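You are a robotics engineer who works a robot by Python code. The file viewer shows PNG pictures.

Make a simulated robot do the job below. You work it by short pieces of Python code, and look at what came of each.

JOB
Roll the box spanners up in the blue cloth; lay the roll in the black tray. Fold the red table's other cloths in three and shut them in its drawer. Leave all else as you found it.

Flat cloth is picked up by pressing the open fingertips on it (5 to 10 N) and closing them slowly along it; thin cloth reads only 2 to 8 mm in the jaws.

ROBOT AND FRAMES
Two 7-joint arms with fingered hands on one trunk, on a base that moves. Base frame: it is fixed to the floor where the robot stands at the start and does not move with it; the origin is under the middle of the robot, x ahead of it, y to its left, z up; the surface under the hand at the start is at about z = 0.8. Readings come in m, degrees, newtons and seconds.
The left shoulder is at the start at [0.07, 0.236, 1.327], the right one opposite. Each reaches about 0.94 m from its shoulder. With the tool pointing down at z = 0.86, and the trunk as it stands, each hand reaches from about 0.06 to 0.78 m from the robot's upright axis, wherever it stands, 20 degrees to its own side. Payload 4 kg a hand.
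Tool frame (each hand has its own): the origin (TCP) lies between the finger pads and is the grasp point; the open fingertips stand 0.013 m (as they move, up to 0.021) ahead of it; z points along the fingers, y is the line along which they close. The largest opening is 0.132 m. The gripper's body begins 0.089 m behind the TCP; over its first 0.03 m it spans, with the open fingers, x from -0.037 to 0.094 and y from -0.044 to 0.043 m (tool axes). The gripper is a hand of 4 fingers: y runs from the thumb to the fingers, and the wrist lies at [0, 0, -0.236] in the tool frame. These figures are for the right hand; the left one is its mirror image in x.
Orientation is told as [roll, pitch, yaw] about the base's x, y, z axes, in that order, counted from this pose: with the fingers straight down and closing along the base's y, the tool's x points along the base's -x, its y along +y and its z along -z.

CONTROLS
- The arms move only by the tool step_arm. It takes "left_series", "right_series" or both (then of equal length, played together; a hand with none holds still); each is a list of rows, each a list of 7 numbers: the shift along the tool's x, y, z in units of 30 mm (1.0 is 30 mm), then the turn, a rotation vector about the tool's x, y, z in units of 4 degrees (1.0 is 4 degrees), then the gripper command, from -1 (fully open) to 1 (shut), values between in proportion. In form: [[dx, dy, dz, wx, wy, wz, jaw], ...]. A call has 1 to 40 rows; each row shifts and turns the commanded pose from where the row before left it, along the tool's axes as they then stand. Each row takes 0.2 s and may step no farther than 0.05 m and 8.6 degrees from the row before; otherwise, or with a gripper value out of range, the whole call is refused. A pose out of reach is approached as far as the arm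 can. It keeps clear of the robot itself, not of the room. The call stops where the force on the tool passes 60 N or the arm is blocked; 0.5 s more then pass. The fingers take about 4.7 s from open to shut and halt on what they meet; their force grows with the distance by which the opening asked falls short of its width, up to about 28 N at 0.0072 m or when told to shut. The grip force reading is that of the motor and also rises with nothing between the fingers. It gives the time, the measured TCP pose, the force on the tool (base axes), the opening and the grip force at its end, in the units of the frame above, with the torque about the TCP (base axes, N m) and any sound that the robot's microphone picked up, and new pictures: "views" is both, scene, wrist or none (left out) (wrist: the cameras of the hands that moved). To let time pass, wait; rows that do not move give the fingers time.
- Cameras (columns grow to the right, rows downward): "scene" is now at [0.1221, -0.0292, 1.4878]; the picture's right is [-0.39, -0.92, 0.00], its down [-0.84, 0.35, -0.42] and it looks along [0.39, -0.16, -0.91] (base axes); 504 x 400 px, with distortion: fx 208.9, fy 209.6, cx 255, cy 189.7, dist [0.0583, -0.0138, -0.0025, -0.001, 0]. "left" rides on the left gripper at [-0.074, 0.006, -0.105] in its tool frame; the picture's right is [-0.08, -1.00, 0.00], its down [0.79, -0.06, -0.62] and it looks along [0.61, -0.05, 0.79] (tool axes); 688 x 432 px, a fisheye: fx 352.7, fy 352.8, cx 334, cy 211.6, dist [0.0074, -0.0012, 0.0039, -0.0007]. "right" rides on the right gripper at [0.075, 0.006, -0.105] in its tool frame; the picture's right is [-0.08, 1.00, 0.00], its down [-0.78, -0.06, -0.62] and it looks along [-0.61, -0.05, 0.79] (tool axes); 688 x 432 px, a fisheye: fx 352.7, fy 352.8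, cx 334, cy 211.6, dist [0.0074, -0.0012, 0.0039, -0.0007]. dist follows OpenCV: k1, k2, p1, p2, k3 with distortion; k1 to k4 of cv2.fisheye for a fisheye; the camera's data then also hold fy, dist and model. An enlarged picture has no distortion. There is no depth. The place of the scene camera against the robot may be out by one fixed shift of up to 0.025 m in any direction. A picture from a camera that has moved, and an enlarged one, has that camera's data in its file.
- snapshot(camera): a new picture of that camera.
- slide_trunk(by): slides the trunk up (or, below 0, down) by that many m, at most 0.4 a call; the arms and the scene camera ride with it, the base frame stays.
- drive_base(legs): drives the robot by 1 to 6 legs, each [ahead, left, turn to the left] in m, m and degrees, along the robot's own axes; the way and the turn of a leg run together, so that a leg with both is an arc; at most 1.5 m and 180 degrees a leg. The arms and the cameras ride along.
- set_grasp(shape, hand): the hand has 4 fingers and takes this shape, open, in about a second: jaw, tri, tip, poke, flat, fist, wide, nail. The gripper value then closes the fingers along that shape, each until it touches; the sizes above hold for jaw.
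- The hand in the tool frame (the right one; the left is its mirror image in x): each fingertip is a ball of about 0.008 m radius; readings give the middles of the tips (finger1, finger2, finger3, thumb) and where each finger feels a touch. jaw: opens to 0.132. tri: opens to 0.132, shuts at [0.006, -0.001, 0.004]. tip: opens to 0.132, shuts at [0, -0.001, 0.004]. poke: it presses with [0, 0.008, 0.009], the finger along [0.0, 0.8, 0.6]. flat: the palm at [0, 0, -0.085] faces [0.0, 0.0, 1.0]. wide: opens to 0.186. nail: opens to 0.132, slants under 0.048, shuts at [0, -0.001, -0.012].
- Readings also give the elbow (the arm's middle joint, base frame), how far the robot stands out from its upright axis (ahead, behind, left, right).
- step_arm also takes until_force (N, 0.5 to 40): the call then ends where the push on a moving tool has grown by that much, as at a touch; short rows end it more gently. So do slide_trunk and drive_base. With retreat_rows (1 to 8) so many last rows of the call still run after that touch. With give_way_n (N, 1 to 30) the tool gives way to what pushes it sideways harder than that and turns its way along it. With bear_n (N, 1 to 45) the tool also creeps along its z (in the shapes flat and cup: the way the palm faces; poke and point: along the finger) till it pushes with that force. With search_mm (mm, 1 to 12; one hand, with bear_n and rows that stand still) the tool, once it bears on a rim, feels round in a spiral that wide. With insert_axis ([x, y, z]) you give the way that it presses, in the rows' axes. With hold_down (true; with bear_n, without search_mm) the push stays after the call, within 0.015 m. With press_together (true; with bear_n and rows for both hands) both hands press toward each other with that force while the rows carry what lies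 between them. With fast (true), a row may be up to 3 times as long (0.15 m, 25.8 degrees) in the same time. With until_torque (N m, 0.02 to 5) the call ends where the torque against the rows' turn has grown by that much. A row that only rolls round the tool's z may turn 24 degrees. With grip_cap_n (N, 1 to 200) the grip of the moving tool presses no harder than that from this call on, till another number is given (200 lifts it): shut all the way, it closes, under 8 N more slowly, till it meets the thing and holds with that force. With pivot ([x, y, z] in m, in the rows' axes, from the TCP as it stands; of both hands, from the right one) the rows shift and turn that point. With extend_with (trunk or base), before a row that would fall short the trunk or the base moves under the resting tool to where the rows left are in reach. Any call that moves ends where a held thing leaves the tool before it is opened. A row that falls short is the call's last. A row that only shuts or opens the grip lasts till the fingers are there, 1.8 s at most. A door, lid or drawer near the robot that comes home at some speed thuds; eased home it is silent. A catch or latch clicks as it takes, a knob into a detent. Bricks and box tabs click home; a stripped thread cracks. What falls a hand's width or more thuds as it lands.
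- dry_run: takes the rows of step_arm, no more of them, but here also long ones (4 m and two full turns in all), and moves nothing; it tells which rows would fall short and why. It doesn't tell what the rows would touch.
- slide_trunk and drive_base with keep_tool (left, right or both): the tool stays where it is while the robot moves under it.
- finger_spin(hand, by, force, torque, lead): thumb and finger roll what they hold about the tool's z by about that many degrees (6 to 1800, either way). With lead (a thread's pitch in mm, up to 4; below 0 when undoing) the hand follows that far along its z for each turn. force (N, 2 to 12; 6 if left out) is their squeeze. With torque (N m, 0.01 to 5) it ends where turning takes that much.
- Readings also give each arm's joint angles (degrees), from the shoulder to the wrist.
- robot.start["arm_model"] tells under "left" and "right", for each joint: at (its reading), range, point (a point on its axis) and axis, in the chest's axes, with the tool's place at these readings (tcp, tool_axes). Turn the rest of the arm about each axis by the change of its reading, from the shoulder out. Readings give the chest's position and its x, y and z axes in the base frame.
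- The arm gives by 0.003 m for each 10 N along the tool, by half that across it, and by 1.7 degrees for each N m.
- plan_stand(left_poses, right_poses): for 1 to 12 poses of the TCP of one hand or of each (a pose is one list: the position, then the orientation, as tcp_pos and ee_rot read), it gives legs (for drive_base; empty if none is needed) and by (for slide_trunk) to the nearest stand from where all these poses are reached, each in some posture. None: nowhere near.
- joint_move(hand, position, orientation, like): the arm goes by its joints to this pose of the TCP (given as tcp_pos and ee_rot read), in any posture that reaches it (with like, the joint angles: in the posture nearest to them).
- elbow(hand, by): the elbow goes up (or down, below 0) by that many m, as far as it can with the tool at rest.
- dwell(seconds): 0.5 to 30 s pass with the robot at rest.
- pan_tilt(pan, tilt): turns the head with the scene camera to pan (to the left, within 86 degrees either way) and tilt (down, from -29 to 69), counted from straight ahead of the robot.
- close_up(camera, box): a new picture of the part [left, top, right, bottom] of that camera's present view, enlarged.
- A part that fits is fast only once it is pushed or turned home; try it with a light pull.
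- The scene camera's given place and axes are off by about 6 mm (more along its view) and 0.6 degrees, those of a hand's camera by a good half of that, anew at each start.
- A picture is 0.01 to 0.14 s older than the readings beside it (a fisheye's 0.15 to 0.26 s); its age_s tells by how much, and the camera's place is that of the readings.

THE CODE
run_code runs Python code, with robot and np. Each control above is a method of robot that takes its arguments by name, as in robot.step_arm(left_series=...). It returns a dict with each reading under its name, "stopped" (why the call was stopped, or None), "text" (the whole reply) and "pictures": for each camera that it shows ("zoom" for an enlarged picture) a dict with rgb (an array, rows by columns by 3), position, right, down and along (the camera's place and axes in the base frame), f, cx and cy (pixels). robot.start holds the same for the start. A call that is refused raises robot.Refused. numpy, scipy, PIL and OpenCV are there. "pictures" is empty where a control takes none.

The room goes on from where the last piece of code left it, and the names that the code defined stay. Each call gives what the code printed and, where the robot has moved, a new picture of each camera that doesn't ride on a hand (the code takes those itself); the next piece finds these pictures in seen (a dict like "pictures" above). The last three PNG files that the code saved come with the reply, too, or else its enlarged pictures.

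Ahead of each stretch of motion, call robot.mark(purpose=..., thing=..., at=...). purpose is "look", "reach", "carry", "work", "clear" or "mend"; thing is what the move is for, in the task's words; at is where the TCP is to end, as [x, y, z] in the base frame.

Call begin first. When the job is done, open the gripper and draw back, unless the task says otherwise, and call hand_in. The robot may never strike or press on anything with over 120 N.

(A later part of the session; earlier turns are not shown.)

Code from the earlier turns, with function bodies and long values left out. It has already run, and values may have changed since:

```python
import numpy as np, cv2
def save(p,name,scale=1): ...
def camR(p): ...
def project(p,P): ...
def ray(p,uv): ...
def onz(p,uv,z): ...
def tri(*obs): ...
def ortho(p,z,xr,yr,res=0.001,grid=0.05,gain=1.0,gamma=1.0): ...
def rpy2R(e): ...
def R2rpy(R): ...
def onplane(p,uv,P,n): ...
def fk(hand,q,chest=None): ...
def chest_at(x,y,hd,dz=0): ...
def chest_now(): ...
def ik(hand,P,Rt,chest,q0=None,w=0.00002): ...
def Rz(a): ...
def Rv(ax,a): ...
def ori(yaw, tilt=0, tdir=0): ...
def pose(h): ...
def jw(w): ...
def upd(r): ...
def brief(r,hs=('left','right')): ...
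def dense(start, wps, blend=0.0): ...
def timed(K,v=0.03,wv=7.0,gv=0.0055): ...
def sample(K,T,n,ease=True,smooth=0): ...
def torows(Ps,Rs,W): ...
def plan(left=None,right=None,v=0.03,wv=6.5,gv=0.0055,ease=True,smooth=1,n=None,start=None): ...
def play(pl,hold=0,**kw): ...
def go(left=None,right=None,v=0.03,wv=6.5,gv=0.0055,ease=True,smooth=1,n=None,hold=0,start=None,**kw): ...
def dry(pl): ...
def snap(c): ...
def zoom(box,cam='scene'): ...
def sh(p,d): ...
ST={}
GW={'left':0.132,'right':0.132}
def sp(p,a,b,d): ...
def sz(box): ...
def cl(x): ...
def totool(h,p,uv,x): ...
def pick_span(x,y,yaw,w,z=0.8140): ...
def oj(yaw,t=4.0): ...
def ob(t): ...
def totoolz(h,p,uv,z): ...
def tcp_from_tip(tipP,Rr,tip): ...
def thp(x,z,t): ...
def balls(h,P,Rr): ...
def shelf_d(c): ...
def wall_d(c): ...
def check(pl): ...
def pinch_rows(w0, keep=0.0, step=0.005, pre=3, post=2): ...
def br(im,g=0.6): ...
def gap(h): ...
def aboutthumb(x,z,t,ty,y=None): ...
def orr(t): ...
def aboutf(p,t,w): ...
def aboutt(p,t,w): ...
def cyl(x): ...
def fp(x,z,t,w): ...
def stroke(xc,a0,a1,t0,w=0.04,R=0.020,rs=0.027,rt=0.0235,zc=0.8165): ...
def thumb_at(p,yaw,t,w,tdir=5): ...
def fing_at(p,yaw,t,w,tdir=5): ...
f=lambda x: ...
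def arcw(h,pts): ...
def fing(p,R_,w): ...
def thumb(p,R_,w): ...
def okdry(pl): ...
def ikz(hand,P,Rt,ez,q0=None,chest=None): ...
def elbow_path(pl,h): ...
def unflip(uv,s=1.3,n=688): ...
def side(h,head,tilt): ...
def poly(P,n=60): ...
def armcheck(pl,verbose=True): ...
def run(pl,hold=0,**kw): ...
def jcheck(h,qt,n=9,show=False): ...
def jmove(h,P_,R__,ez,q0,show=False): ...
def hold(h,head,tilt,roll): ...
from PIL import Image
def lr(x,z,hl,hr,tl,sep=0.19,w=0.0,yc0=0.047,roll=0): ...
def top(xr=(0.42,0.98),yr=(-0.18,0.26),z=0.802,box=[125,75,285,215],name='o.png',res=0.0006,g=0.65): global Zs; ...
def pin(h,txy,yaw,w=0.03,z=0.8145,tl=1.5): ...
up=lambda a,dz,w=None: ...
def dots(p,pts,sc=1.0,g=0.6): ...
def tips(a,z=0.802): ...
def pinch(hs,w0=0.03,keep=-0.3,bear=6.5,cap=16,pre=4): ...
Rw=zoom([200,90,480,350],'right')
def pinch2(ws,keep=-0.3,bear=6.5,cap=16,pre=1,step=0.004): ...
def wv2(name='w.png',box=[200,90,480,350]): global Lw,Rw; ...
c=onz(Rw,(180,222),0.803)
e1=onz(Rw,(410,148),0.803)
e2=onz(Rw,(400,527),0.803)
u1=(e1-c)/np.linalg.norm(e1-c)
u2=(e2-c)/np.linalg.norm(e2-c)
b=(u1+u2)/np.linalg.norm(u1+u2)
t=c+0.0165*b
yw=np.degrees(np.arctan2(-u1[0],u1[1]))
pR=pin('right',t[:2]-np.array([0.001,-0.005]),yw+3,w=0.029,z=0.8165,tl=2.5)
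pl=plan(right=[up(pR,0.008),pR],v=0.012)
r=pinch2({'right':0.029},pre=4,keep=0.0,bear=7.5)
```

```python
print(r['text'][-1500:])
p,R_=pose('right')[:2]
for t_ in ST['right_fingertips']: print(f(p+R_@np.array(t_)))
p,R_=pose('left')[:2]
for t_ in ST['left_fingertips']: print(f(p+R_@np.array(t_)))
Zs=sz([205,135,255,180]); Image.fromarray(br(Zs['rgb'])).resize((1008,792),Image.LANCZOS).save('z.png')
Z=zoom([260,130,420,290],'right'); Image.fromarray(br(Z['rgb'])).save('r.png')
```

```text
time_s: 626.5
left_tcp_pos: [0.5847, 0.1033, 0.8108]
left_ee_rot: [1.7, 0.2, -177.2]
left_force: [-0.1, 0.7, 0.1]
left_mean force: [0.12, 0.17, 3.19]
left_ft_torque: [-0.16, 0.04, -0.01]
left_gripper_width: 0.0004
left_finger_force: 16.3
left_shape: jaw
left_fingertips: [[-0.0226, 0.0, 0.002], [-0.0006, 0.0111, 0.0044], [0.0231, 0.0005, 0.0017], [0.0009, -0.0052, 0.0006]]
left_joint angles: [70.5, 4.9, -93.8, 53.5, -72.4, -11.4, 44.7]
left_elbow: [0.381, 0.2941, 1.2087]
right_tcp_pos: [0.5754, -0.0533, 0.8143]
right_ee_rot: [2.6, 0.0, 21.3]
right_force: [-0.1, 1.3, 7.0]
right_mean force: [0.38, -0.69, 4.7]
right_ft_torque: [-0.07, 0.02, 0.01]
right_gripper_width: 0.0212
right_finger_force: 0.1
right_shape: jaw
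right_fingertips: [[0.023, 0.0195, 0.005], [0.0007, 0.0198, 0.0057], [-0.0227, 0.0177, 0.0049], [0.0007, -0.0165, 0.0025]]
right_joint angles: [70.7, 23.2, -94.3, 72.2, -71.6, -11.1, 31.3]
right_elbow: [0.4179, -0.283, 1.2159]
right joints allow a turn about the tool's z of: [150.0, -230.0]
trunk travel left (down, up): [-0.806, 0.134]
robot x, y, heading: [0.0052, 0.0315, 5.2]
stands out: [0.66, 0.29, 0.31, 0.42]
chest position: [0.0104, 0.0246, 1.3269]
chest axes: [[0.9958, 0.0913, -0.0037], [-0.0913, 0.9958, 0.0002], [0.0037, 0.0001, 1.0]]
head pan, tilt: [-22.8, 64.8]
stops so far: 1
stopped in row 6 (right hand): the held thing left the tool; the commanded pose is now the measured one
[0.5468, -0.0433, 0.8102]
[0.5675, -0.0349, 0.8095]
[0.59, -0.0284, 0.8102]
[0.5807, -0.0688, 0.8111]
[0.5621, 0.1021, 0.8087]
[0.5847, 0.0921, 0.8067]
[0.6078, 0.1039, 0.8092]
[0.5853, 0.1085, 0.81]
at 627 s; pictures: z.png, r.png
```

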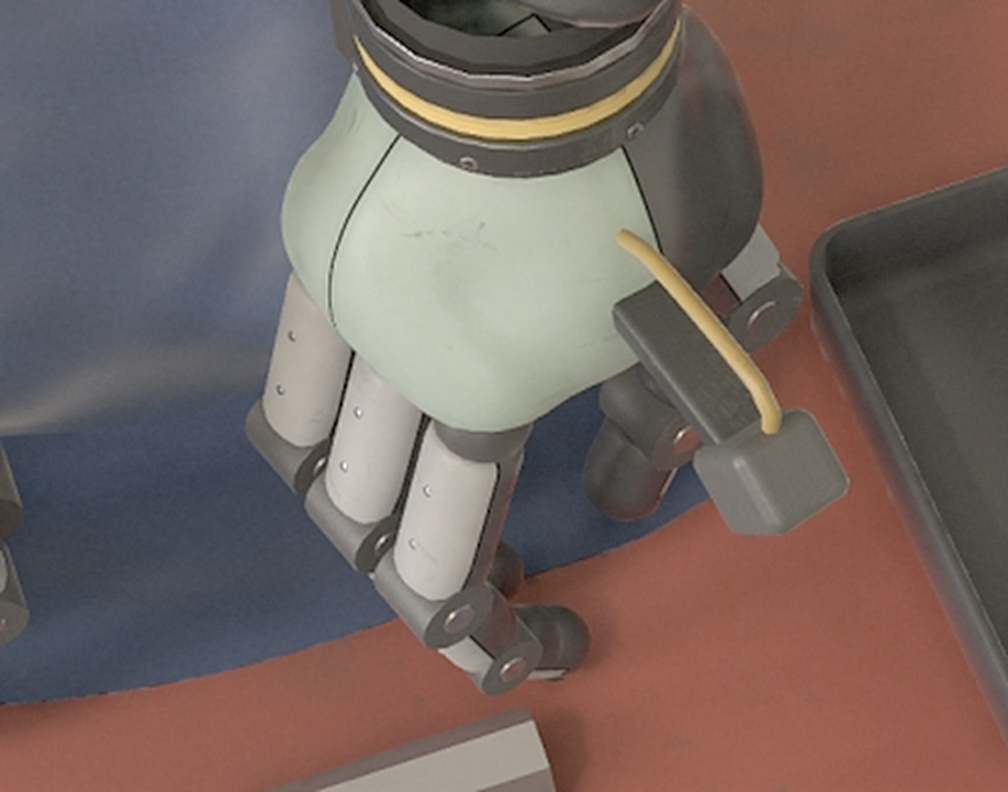

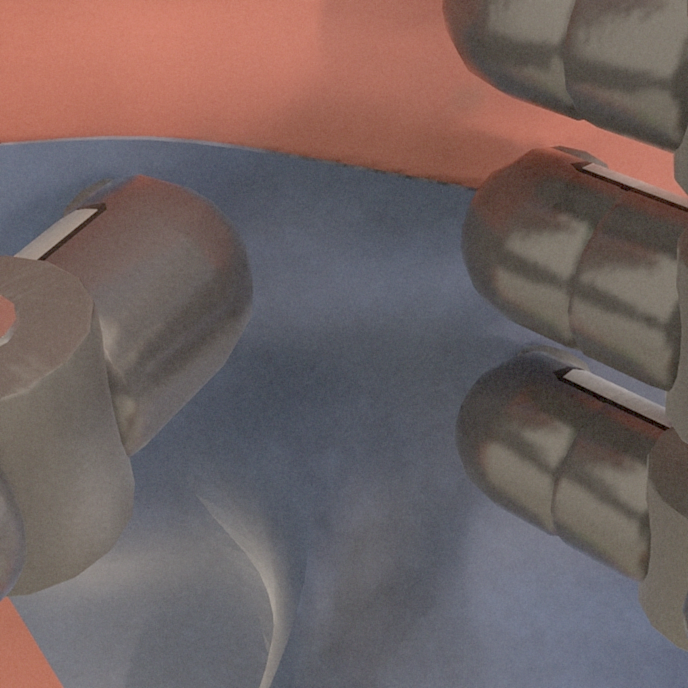

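```python
c=onz(Rw,(64,218),0.803); e1=onz(Rw,(405,235),0.803); e2=onz(Rw,(250,580),0.803); print(f(c),f(e1),f(e2))
u1=(e1-c)/np.linalg.norm(e1-c); n1=np.array([u1[1],-u1[0],0]); yw=np.degrees(np.arctan2(-u1[0],u1[1]))
t=c+0.017*u1+0.011*n1; print(f(t),yw)
pR=pin('right',t[:2]-np.array([0.001,-0.005]),yw-3,w=0.03,z=0.8165,tl=5); print(f(pR[0]))
p0,R0=pose('right')[:2]
robot.mark(purpose='mend',thing='blue cloth',at=f(pR[0]))
pl=plan(right=[(p0+np.array([0,0,0.009]),R0,0.0212),up(pR,0.008),pR],v=0.01,start=None); r=run(pl,views='none',hold=1)
brief(r,('right',)); wv2()
```

```text
[0.5816, -0.0984, 0.803] [0.5694, -0.0408, 0.803] [0.677, -0.0434, 0.803]
[0.5889, -0.0795, 0.803] 11.952785025088344
[0.5851, -0.0557, 0.8165]
rows 9 clear: shelf 0.210 wall 0.330 hands 0.076
right arm clear: shelf 0.179 wall 0.121 table 0.155 q [ 70.  24. -92.  70. -71. -10.  40.]
t 629.1 stopped: None
right p [0.5835, -0.0602, 0.8152] rot [2.2, -0.3, -12.1] F [0.3, 0.0, 2.9] w 0.0302 gf 0.2 elb [0.4129, -0.289, 1.207] q [68.6, 24.2, -90.1, 72.3, -72.9, -15.2, 62.7]
  | right joints allow a turn about the tool's z of: [110.0, -260.0]
  | stops so far: 1
at 629 s; pictures: scene, w.png
```

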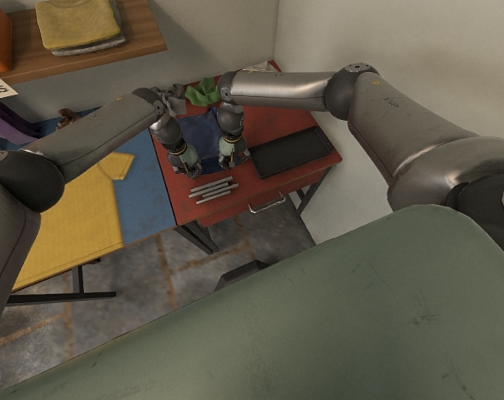

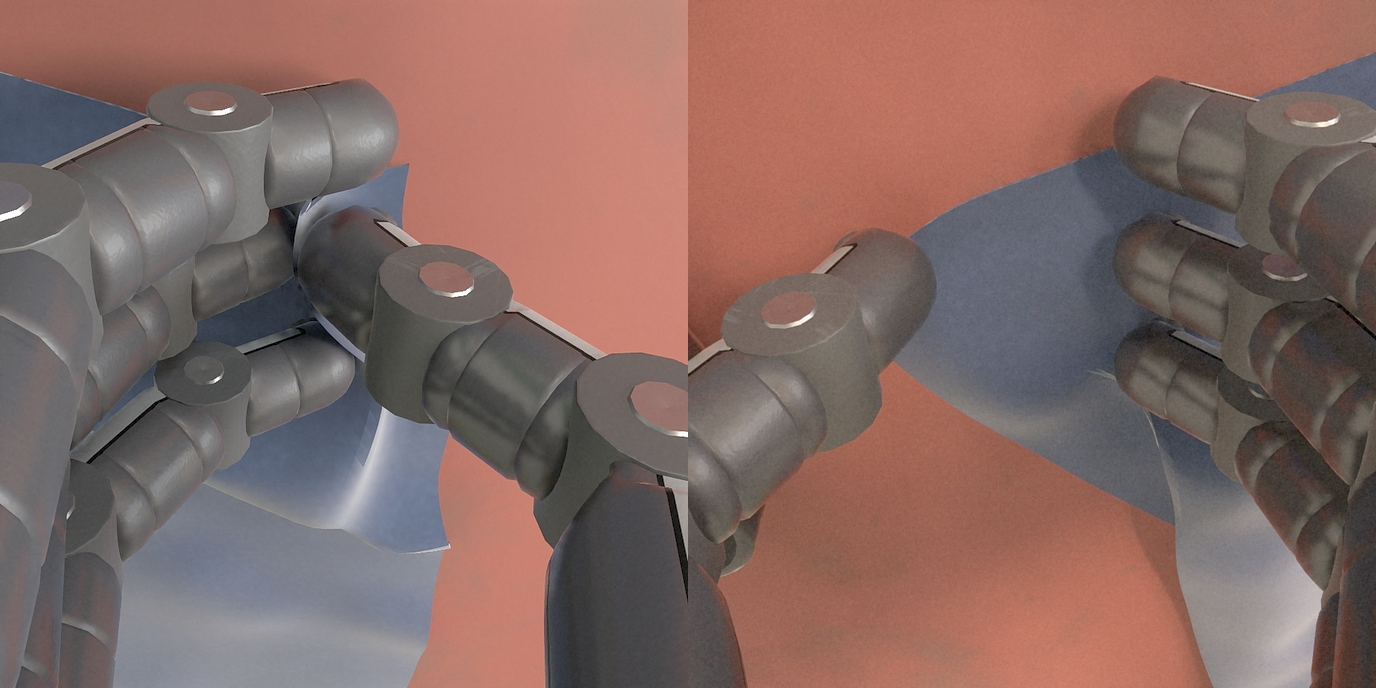

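```python
R0=np.diag([-1.,1,-1])
import types,builtins
def names(co):
    s=set(co.co_names)
    for k in co.co_consts:
        if isinstance(k,types.CodeType): s|=names(k)
    return s
use={}
for k,v in list(globals().items()):
    if isinstance(v,types.FunctionType) and v.__globals__ is globals():
        for n_ in names(v.__code__):
            if n_ in globals() and not callable(globals()[n_]) and not isinstance(globals()[n_],types.ModuleType): use.setdefault(n_,[]).append(k)
print(use)
print(pose('right'),R2rpy(pose('right')[1]),ori(0))
```

```text
{'T': ['project', 'ray', 'R2rpy', 'fk', 'chest_now', 'ik', 'timed', 'torows', 'totool', 'totoolz', 'ikz'], 'R0': ['rpy2R', 'R2rpy', 'ori'], 'robot': ['zoom', 'play', 'dry', 'snap', 'jmove', 'pinch', 'pinch2'], 'AM': ['fk', 'ik', 'ikz'], 'ST': ['chest_now', 'pose', 'upd', 'gap', 'ikz', 'elbow_path', 'armcheck', 'jcheck', 'fn'], 'x': ['ik', 'ikz'], 'GW': ['plan', 'play', 'pinch', 'pinch2'], 'D1': ['sz'], 'YB': ['ob'], 'TH': ['thp'], 'UX': ['shelf_d', 'wall_d'], 'UY': ['shelf_d', 'wall_d'], 'yb': ['aboutthumb', 'cyl'], 'YR': ['orr'], 'Zs': ['top'], 'Lw': ['wv2'], 'Rw': ['wv2']}
(array([ 0.5835, -0.0602,  0.8152]), array([[-0.9778,  0.2093,  0.0132],
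       [ 0.2096,  0.9771,  0.0364],
       [-0.0052,  0.0384, -0.9992]])) [  2.2  -0.3 -12.1] [[-1.  0.  0.]
 [ 0.  1.  0.]
 [ 0.  0. -1.]]
at 629 s; pictures: none, as the robot has not moved
```

```python
pts=[onz(Rw,uv,0.803) for uv in ((225,236),(425,150),(215,368),(485,522))]; print([f(q_) for q_ in pts])
pA,RA=pose('right')[:2]
pR=pin('right',np.array([0.592,-0.080])-np.array([0.001,-0.005]),10,w=0.03,z=0.8165,tl=5); print(f(pR[0]))
pl=plan(right=[(pA+np.array([0,0,0.009]),RA,0.03),up(pR,0.009),pR],v=0.01); r=run(pl,views='none',hold=1)
brief(r,('right',)); wv2()
```

```text
[[0.5761, -0.0772, 0.803], [0.5708, -0.04, 0.803], [0.6044, -0.0904, 0.803], [0.672, -0.0469, 0.803]]
[0.5878, -0.0563, 0.8165]
rows 8 clear: shelf 0.208 wall 0.334 hands 0.076
right arm clear: shelf 0.180 wall 0.120 table 0.156 q [ 71.  24. -93.  70. -70.  -9.  39.]
t 631.1 stopped: None
right p [0.587, -0.0564, 0.8166] rot [5.0, -0.2, 9.8] F [0.8, -0.1, 2.1] w 0.0317 gf 0.1 elb [0.4151, -0.2919, 1.2141] q [70.1, 24.7, -92.5, 71.3, -70.1, -10.0, 39.8]
  | right joints allow a turn about the tool's z of: [140.0, -240.0]
  | stops so far: 1
at 631 s; pictures: scene, w.png
```

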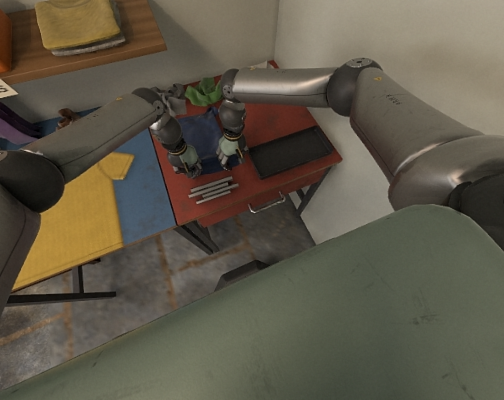

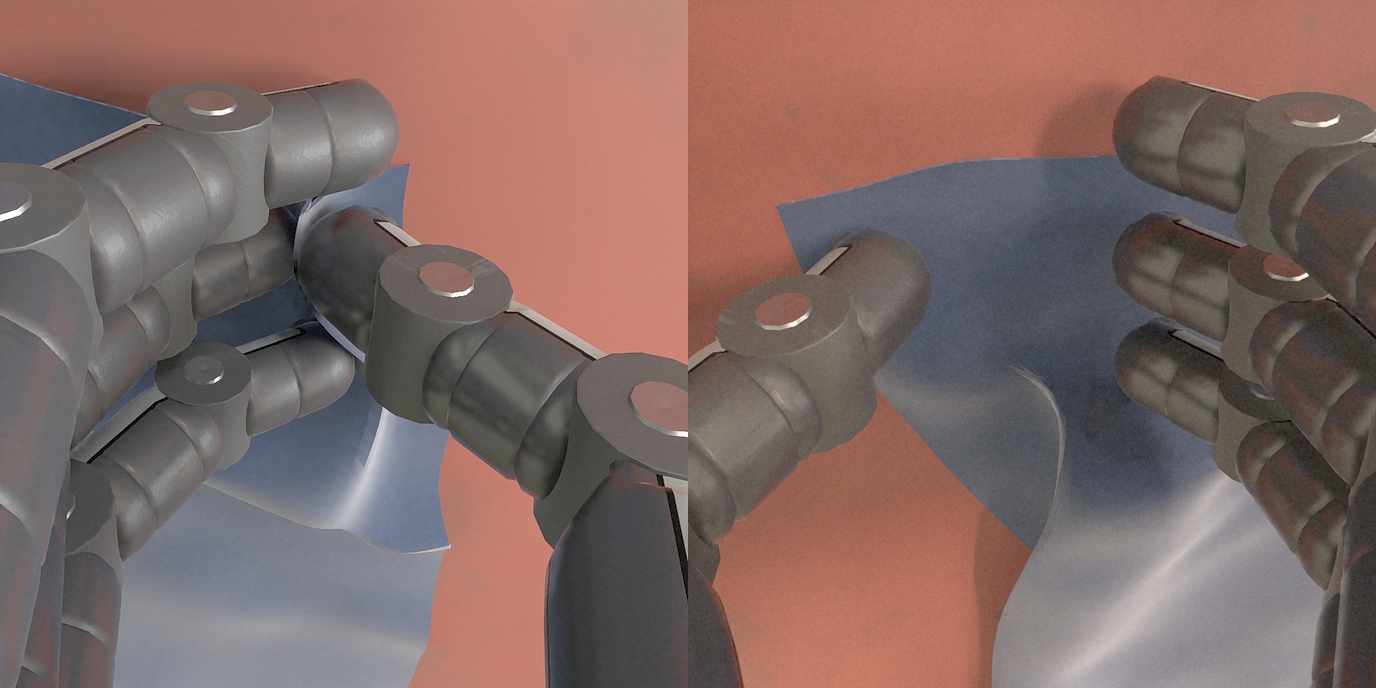

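```python
r=pinch2({'right':0.03},pre=3,keep=0.0,bear=6.5); wv2(); print(ST['right_fingertips'])
```

```text
t 633.5 stopped: stopped in row 7 (right hand): the held thing left the tool; the commanded pose is now the measured one
right p [0.5872, -0.055, 0.814] rot [5.2, -0.3, 9.8] F [-0.1, 1.9, 5.8] w 0.0148 gf 0.1 elb [0.4149, -0.2899, 1.2129] q [69.9, 24.4, -92.5, 70.8, -69.7, -10.0, 39.5]
  | left_mean force: [0.12, 0.91, 0.42]
  | right_mean force: [0.28, -0.64, 4.37]
  | right joints allow a turn about the tool's z of: [140.0, -240.0]
  | stops so far: 1
  | stopped in row 7 (right hand): the held thing left the tool; the commanded pose is now the measured one
{'right': 0.028}
[[0.0232, 0.0152, 0.0051], [0.0003, 0.0151, 0.0046], [-0.0226, 0.017, 0.0055], [-0.0004, -0.0128, 0.0022]]
at 634 s; pictures: scene, w.png
```

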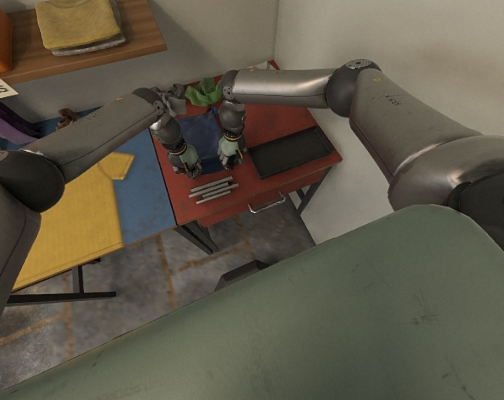

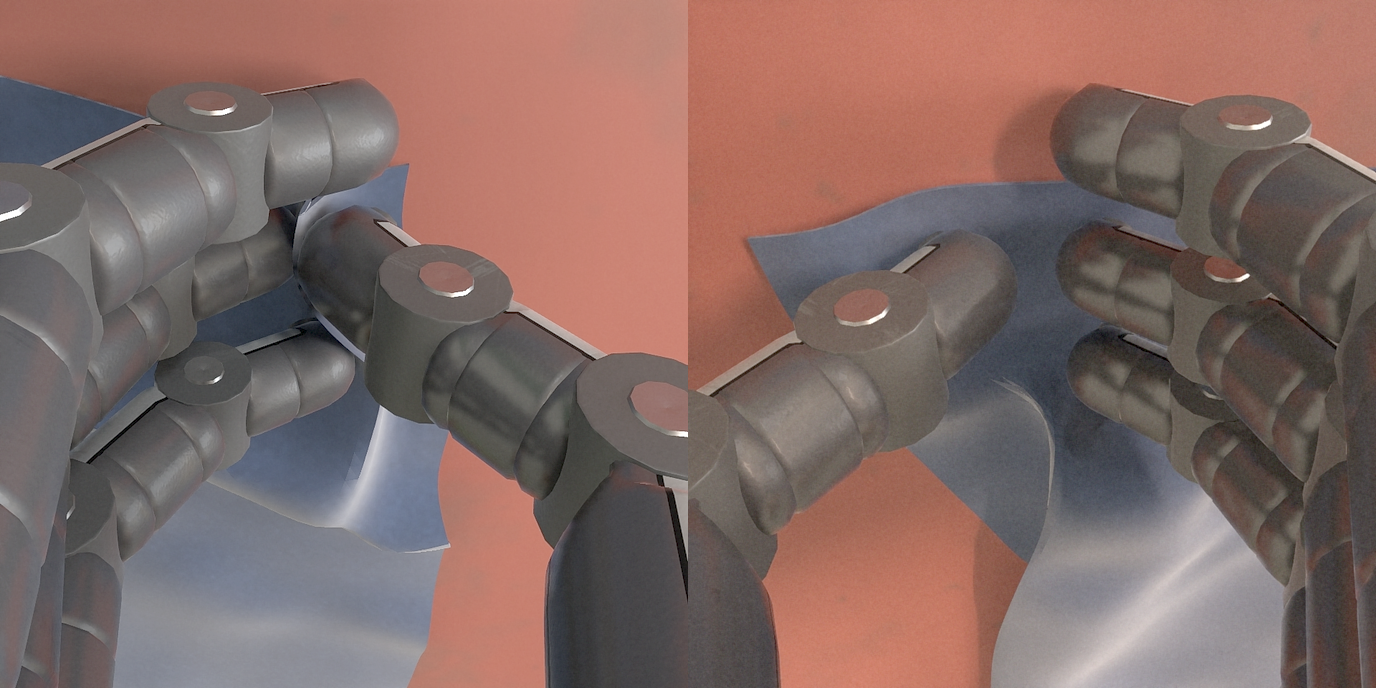

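```python
c=onz(Rw,(61,238),0.803); print(f(c))
pA,RA=pose('right')[:2]; pB,RB=pose('left')[:2]; GW['right']=0.0148
pR=pin('right',c[:2]+np.array([0.010,0.014])-np.array([0.001,-0.005]),8,w=0.036,z=0.8165,tl=4.5); print(f(pR[0]))
robot.mark(purpose='mend',thing='blue cloth',at=f(pR[0]))
pl=plan(right=[(pA+np.array([0,0,0.009]),RA,0.0148),up(pR,0.009),pR],v=0.01); r=run(pl,views='none',hold=0)
pl=plan(left=[(pB+np.array([0,-0.022,0.012]),RB,0.0)],v=0.01); r=run(pl,views='none',hold=1)
brief(r); wv2()
```

```text
[0.5866, -0.1002, 0.803]
[0.5929, -0.0593, 0.8165]
rows 8 clear: shelf 0.205 wall 0.332 hands 0.077
right arm clear: shelf 0.178 wall 0.121 table 0.155 q [ 70.  24. -93.  68. -70.  -9.  40.]
rows 5 clear: shelf 0.174 wall 0.419 hands 0.059
left arm clear: shelf 0.134 wall 0.391 table 0.153 q [ 71.   2. -94.  51. -73. -11.  46.]
t 637.0 stopped: None
left p [0.5848, 0.0807, 0.8223] rot [1.6, 0.3, -177.2] F [0.2, 0.8, -1.3] w 0.0 gf 15.9 elb [0.383, 0.278, 1.214] q [71.3, 2.3, -93.1, 52.5, -73.8, -11.7, 46.4]
right p [0.5926, -0.0602, 0.8166] rot [4.4, 0.2, 8.1] F [-0.3, 0.2, 4.9] w 0.0367 gf 0.1 elb [0.4159, -0.2871, 1.2151] q [70.3, 23.9, -92.3, 69.1, -70.8, -9.8, 40.3]
  | left joints allow a turn about the tool's z of: [250.0, -140.0]
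  | stops so far: 1
at 637 s; pictures: scene, w.png
```

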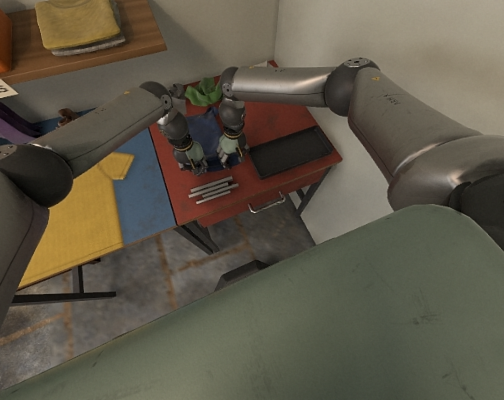

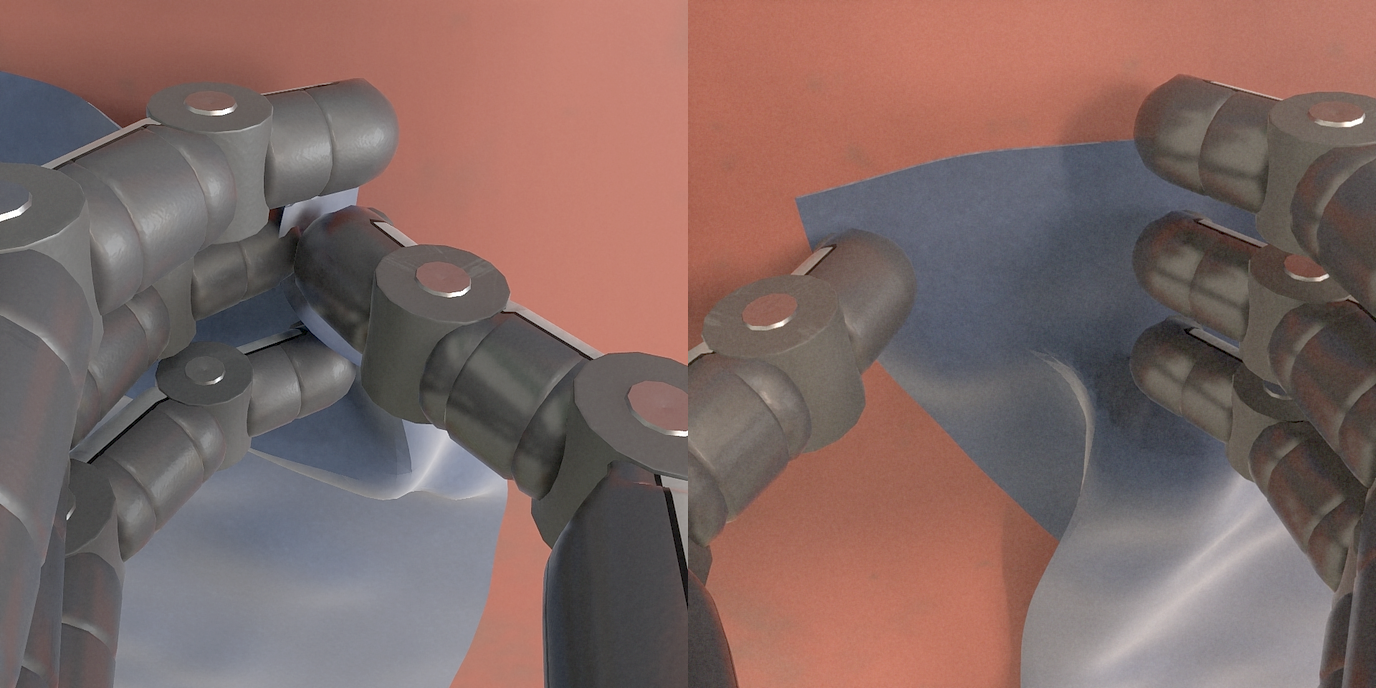

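```python
r=pinch2({'right':0.036},pre=2,keep=0.85,bear=7); wv2(); print(ST['right_fingertips'],gap('left'))
```

```text
t 640.0 stopped: None
right p [0.5948, -0.0746, 0.8119] rot [4.5, 0.1, 8.1] F [-0.2, 0.7, 7.4] w 0.0043 gf 16.0 elb [0.4132, -0.296, 1.2129] q [69.9, 25.4, -92.3, 69.0, -70.0, -9.5, 38.5]
  | right joints allow a turn about the tool's z of: [140.0, -240.0]
  | stops so far: 1
{'right': 0.0124}
[[0.0227, 0.0027, 0.0026], [-0.0001, 0.0082, 0.0038], [-0.023, 0.0029, 0.0016], [0.0002, -0.0031, -0.0012]] 0.0166
at 640 s; pictures: scene, w.png
```

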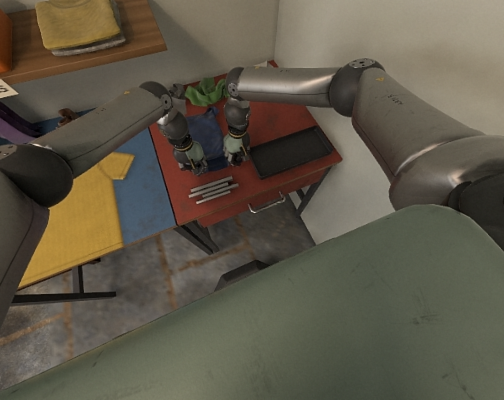

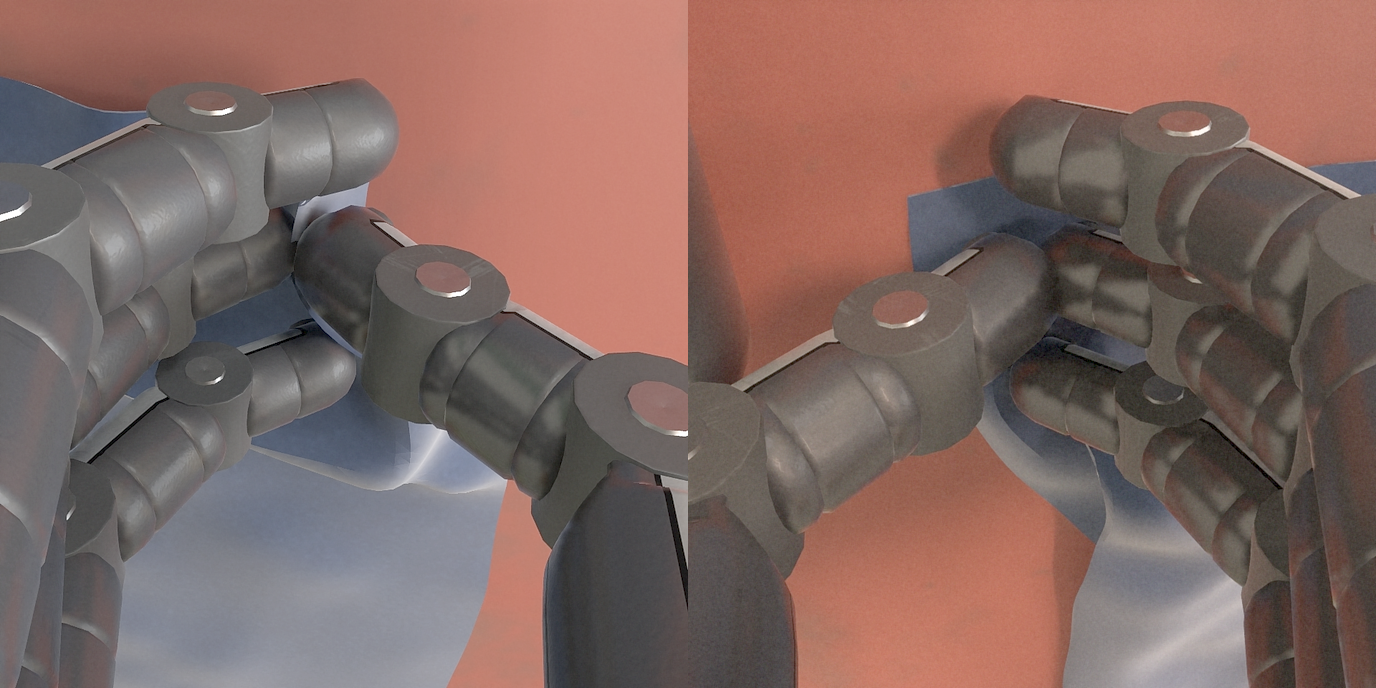

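```python
pA,RA=pose('right')[:2]
robot.mark(purpose='mend',thing='blue cloth',at=[0.61,-0.075,0.8165])
pl=plan(right=[(pA+np.array([0,0,0.014]),RA,0.0),(np.array([0.607,-0.076,0.842]),ori(112,3,202),0.028)],v=0.015); r=run(pl,views='none',hold=1)
brief(r); wv2(); o=top(xr=(0.5,0.9),yr=(-0.16,0.2),box=[150,95,260,200],res=0.0005)
```

```text
rows 19 clear: shelf 0.179 wall 0.279 hands 0.067
right arm clear: shelf 0.156 wall 0.115 table 0.153 q [  84.   17. -115.   66.  -66.    7.  -56.]
t 644.2 stopped: None
left p [0.585, 0.0807, 0.8222] rot [1.6, 0.2, -177.2] F [0.0, 0.8, -1.1] w 0.0 gf 16.2 elb [0.383, 0.278, 1.214] q [71.2, 2.3, -93.1, 52.6, -73.8, -11.7, 46.4]
right p [0.6068, -0.0765, 0.8393] rot [3.0, -0.2, 112.0] F [0.6, -0.2, 0.5] w 0.0277 gf 0.0 elb [0.438, -0.254, 1.2779] q [83.6, 18.2, -113.8, 67.1, -66.1, 5.7, -55.8]
  | right joints allow a turn about the tool's z of: [240.0, -130.0]
  | stops so far: 1
at 644 s; pictures: scene, w.png, o.png
```

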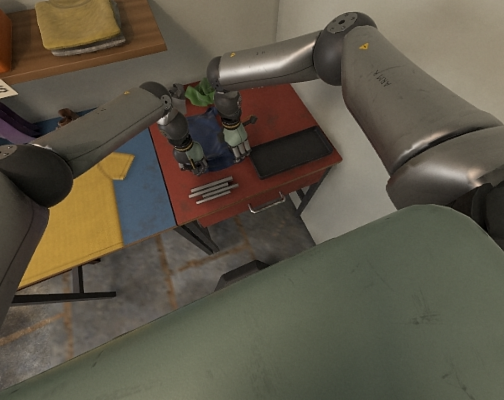

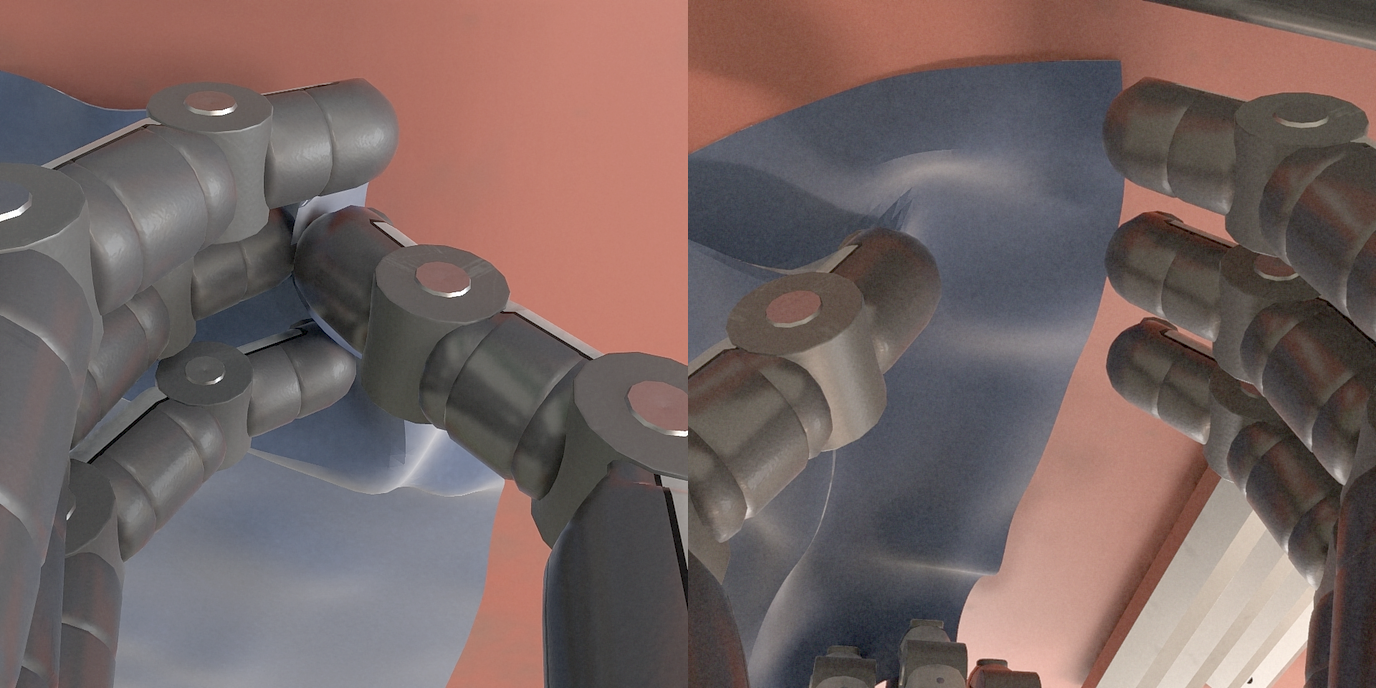

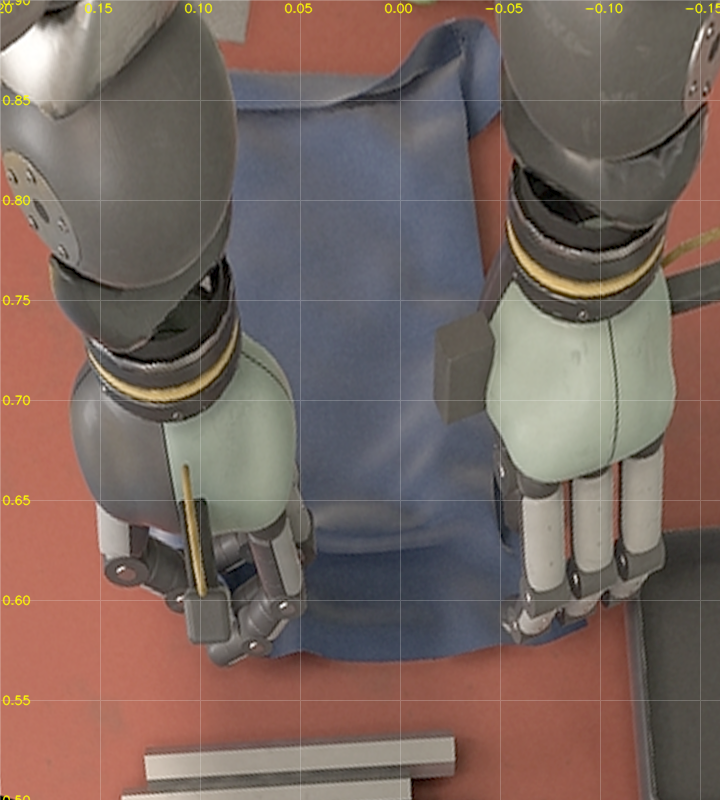

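```python
pts=[onz(Rw,uv,0.804) for uv in ((433,62),(250,68),(120,102),(0,152),(430,225),(380,365))]; print([f(q_) for q_ in pts])
print('tray',f(onz(Rw,(500,8),0.825)),f(onz(Rw,(680,45),0.825)))
Rf=snap('right'); Image.fromarray(br(Rf['rgb'])).resize((1376,864),Image.LANCZOS).save('r.png')
```

```text
[[0.5941, -0.1066, 0.804], [0.6259, -0.0961, 0.804], [0.6474, -0.0831, 0.804], [0.6678, -0.0668, 0.804], [0.5815, -0.0742, 0.804], [0.5785, -0.0345, 0.804]]
tray [0.5935, -0.123, 0.825] [0.5638, -0.126, 0.825]
at 644 s; pictures: r.png
```

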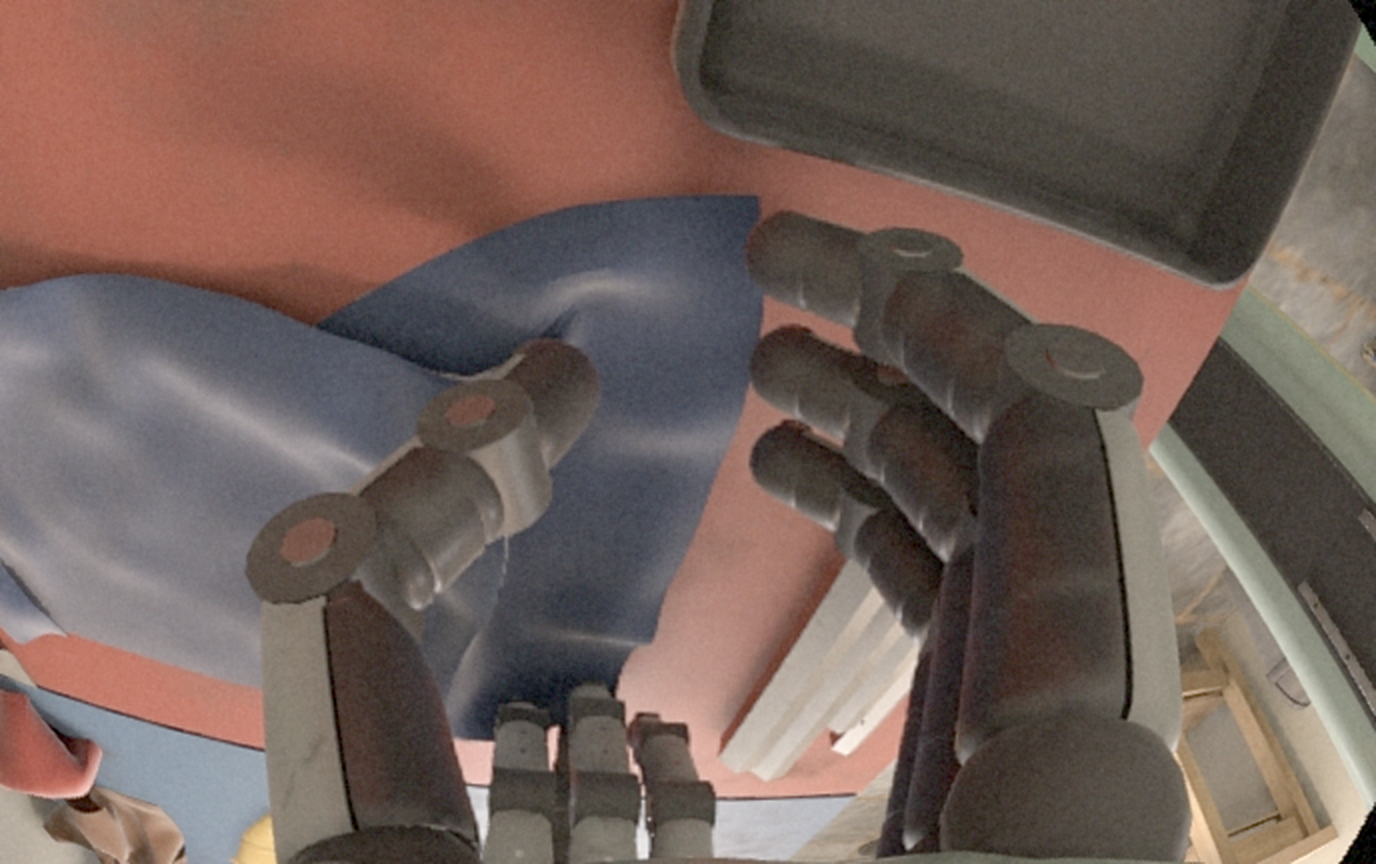

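```python
pR=pin('right',np.array([0.6445,-0.0725])-np.array([0.001,-0.005]),105,w=0.032,z=0.8165,tl=4); print(f(pR[0]),[f(t_) for t_ in tips(pR)])
robot.mark(purpose='mend',thing='blue cloth',at=f(pR[0]))
pl=plan(right=[up(pR,0.012),pR],v=0.01); r=run(pl,views='none')
r=pinch2({'right':0.032},pre=3,keep=0.0,bear=6); wv2(); print(ST['right_fingertips'],gap('left'))
```

```text
[0.6202, -0.079, 0.8165] [[0.6445, -0.0725, 0.802], [0.5977, -0.085, 0.802], [0.6037, -0.1073, 0.802], [0.5917, -0.0628, 0.802]]
rows 5 clear: shelf 0.171 wall 0.276 hands 0.068
right arm clear: shelf 0.141 wall 0.157 table 0.157 q [  80.   14. -115.   56.  -66.    9.  -55.]
t 650.3 stopped: None
right p [0.6205, -0.0793, 0.8136] rot [3.9, 0.4, 105.1] F [1.7, -0.3, 7.2] w 0.005 gf 16.5 elb [0.4371, -0.2299, 1.256] q [80.1, 14.2, -114.3, 56.6, -65.5, 7.8, -54.3]
  | left_mean force: [0.11, 0.87, -1.16]
  | right_mean force: [0.6, -0.32, 5.2]
  | right joints allow a turn about the tool's z of: [240.0, -140.0]
  | stops so far: 1
{'right': 0.0189}
[[0.0226, 0.0039, 0.0022], [0.0001, 0.0125, 0.0053], [-0.0229, 0.0032, 0.0027], [-0.0001, -0.0059, 0.0008]] 0.0166
at 650 s; pictures: scene, w.png
```

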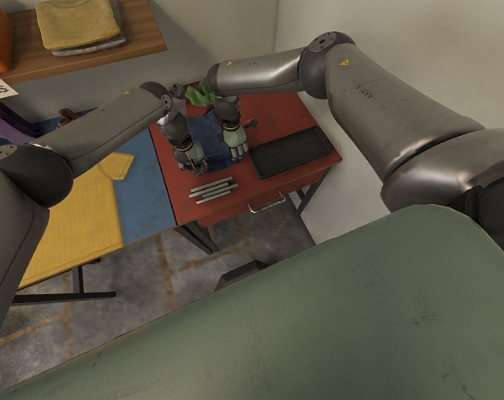

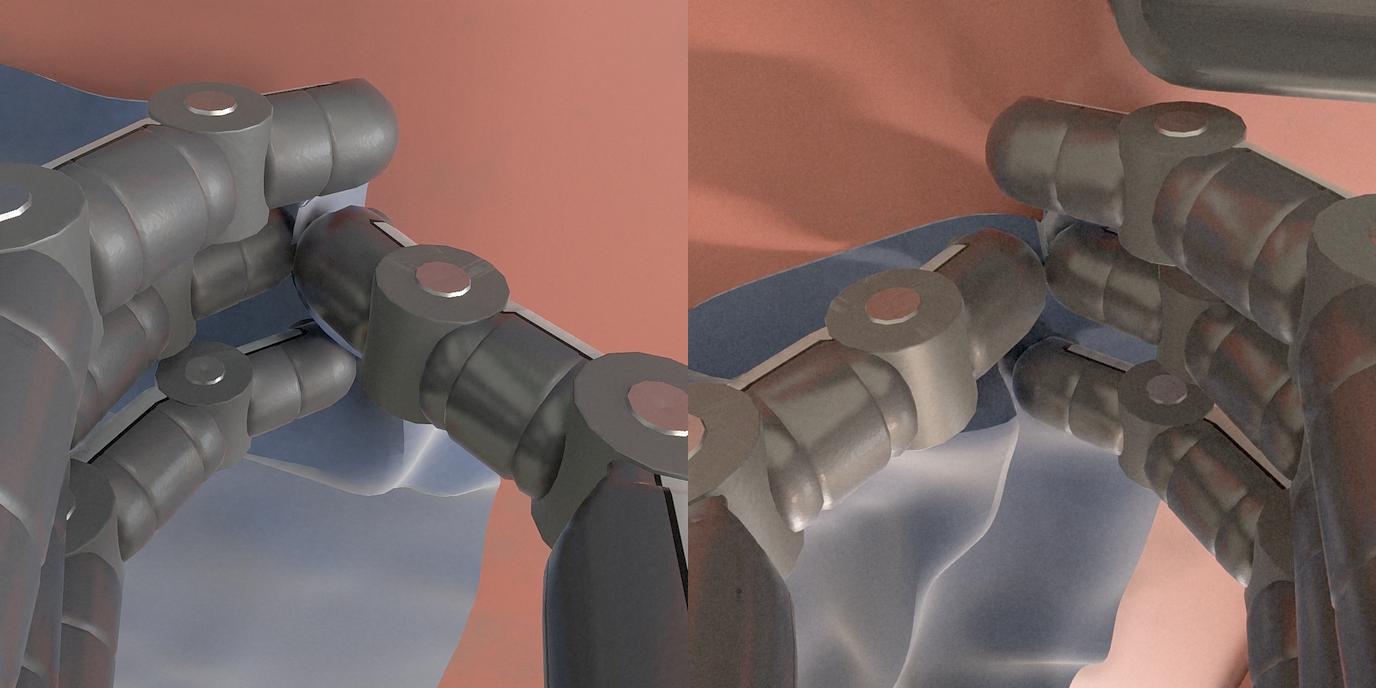

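```python
robot.mark(purpose='work',thing='blue cloth',at=[0.70,0.02,1.0])
pl=plan(left=[(np.array([0.60,0.100,0.88]),ori(-177,3,0),0.0),(np.array([0.69,0.118,1.0]),ori(-177,12,0),0.0)],
        right=[(np.array([0.625,-0.076,0.875]),ori(98,3,0),0.0),(np.array([0.712,-0.064,0.99]),ori(92,12,0),0.0)],v=0.02)
r=run(pl,hold=1,views='none'); brief(r); print(gap('left'),gap('right'))
Zs=sz([130,60,280,205]); Image.fromarray(br(Zs['rgb'])).resize((1008,792),Image.LANCZOS).save('z.png')
Lf=snap('left');Rf=snap('right'); Image.fromarray(np.hstack([br(Lf['rgb']),br(Rf['rgb'])])).save('w.png')
```

```text
rows 13 clear: shelf 0.079 wall 0.276 hands 0.073
left arm clear: shelf 0.109 wall 0.350 table 0.164 q [ 88.   4. -89.  51. -80. -10.  44.]
right arm clear: shelf 0.136 wall 0.135 table 0.155 q [  95.   18. -107.   65.  -71.    1.  -39.]
t 653.6 stopped: None
left p [0.6905, 0.1184, 1.0006] rot [0.7, 11.8, -176.8] F [-0.4, 0.4, -1.4] w 0.0 gf 15.8 elb [0.401, 0.2938, 1.343] q [93.6, 4.6, -101.7, 56.1, -74.1, 0.5, 50.3]
right p [0.7119, -0.0647, 0.9871] rot [-12.1, 0.4, 91.9] F [0.4, 0.2, 0.9] w 0.0 gf 16.7 elb [0.4411, -0.259, 1.3459] q [94.5, 19.4, -105.3, 66.3, -71.4, -0.5, -38.9]
  | left joints allow a turn about the tool's z of: [250.0, -130.0]
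  | right joints allow a turn about the tool's z of: [220.0, -150.0]
  | stops so far: 1
0.0166 0.0133
at 654 s; pictures: scene, z.png, w.png
```

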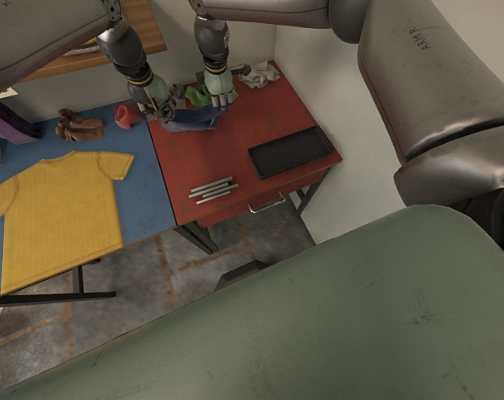

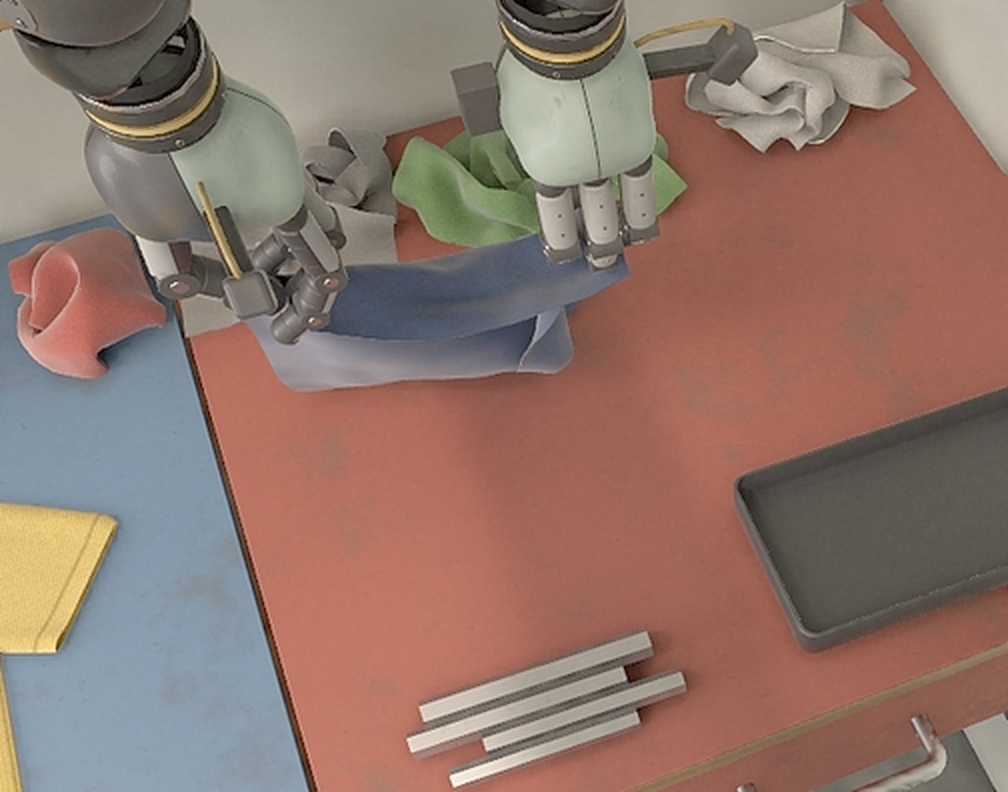

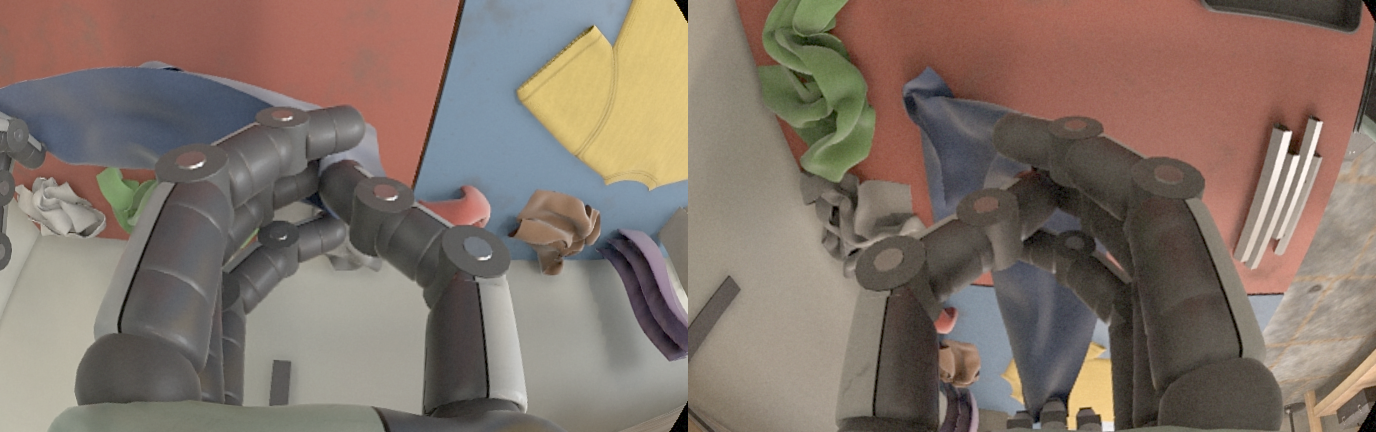

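```python
pl=plan(left=[(np.array([0.752,0.103,1.05]),ori(-172,24,0),0.0)],
        right=[(np.array([0.795,-0.075,1.075]),ori(100,26,5),0.0)],v=0.02)
r=run(pl,hold=2,views='none'); brief(r); print(gap('left'),gap('right'))
Zs=sz([140,50,260,160]); Image.fromarray(br(Zs['rgb'])).resize((1008,792),Image.LANCZOS).save('z.png')
Lf=snap('left');Rf=snap('right'); Image.fromarray(np.hstack([br(Lf['rgb']),br(Rf['rgb'])])).save('w.png')
```

```text
rows 9 clear: shelf 0.024 wall 0.256 hands 0.091
left arm clear: shelf 0.106 wall 0.333 table 0.338 q [  96.    2. -102.   52.  -68.   -5.   53.]
right arm clear: shelf 0.136 wall 0.144 table 0.324 q [ 101.   20. -107.   61.  -64.   -2.  -52.]
t 656.5 stopped: None
left p [0.7508, 0.103, 1.0499] rot [3.4, 24.0, -171.7] F [-1.3, 0.1, -1.3] w 0.0 gf 16.1 elb [0.4001, 0.2831, 1.3659] q [98.0, 2.7, -104.2, 54.8, -66.7, -3.7, 55.9]
right p [0.7946, -0.0755, 1.0749] rot [-25.7, 2.1, 99.2] F [-0.1, 0.4, 0.6] w 0.0 gf 16.2 elb [0.4351, -0.2661, 1.3821] q [101.2, 20.4, -105.9, 62.5, -65.1, -3.0, -51.2]
  | left_mean force: [-1.12, 0.19, -1.29]
  | right_mean force: [-0.15, 0.44, 0.75]
  | left joints allow a turn about the tool's z of: [260.0, -290.0]
  | right joints allow a turn about the tool's z of: [250.0, -140.0]
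  | stops so far: 1
0.0166 0.0133
at 657 s; pictures: scene, z.png, w.png
```

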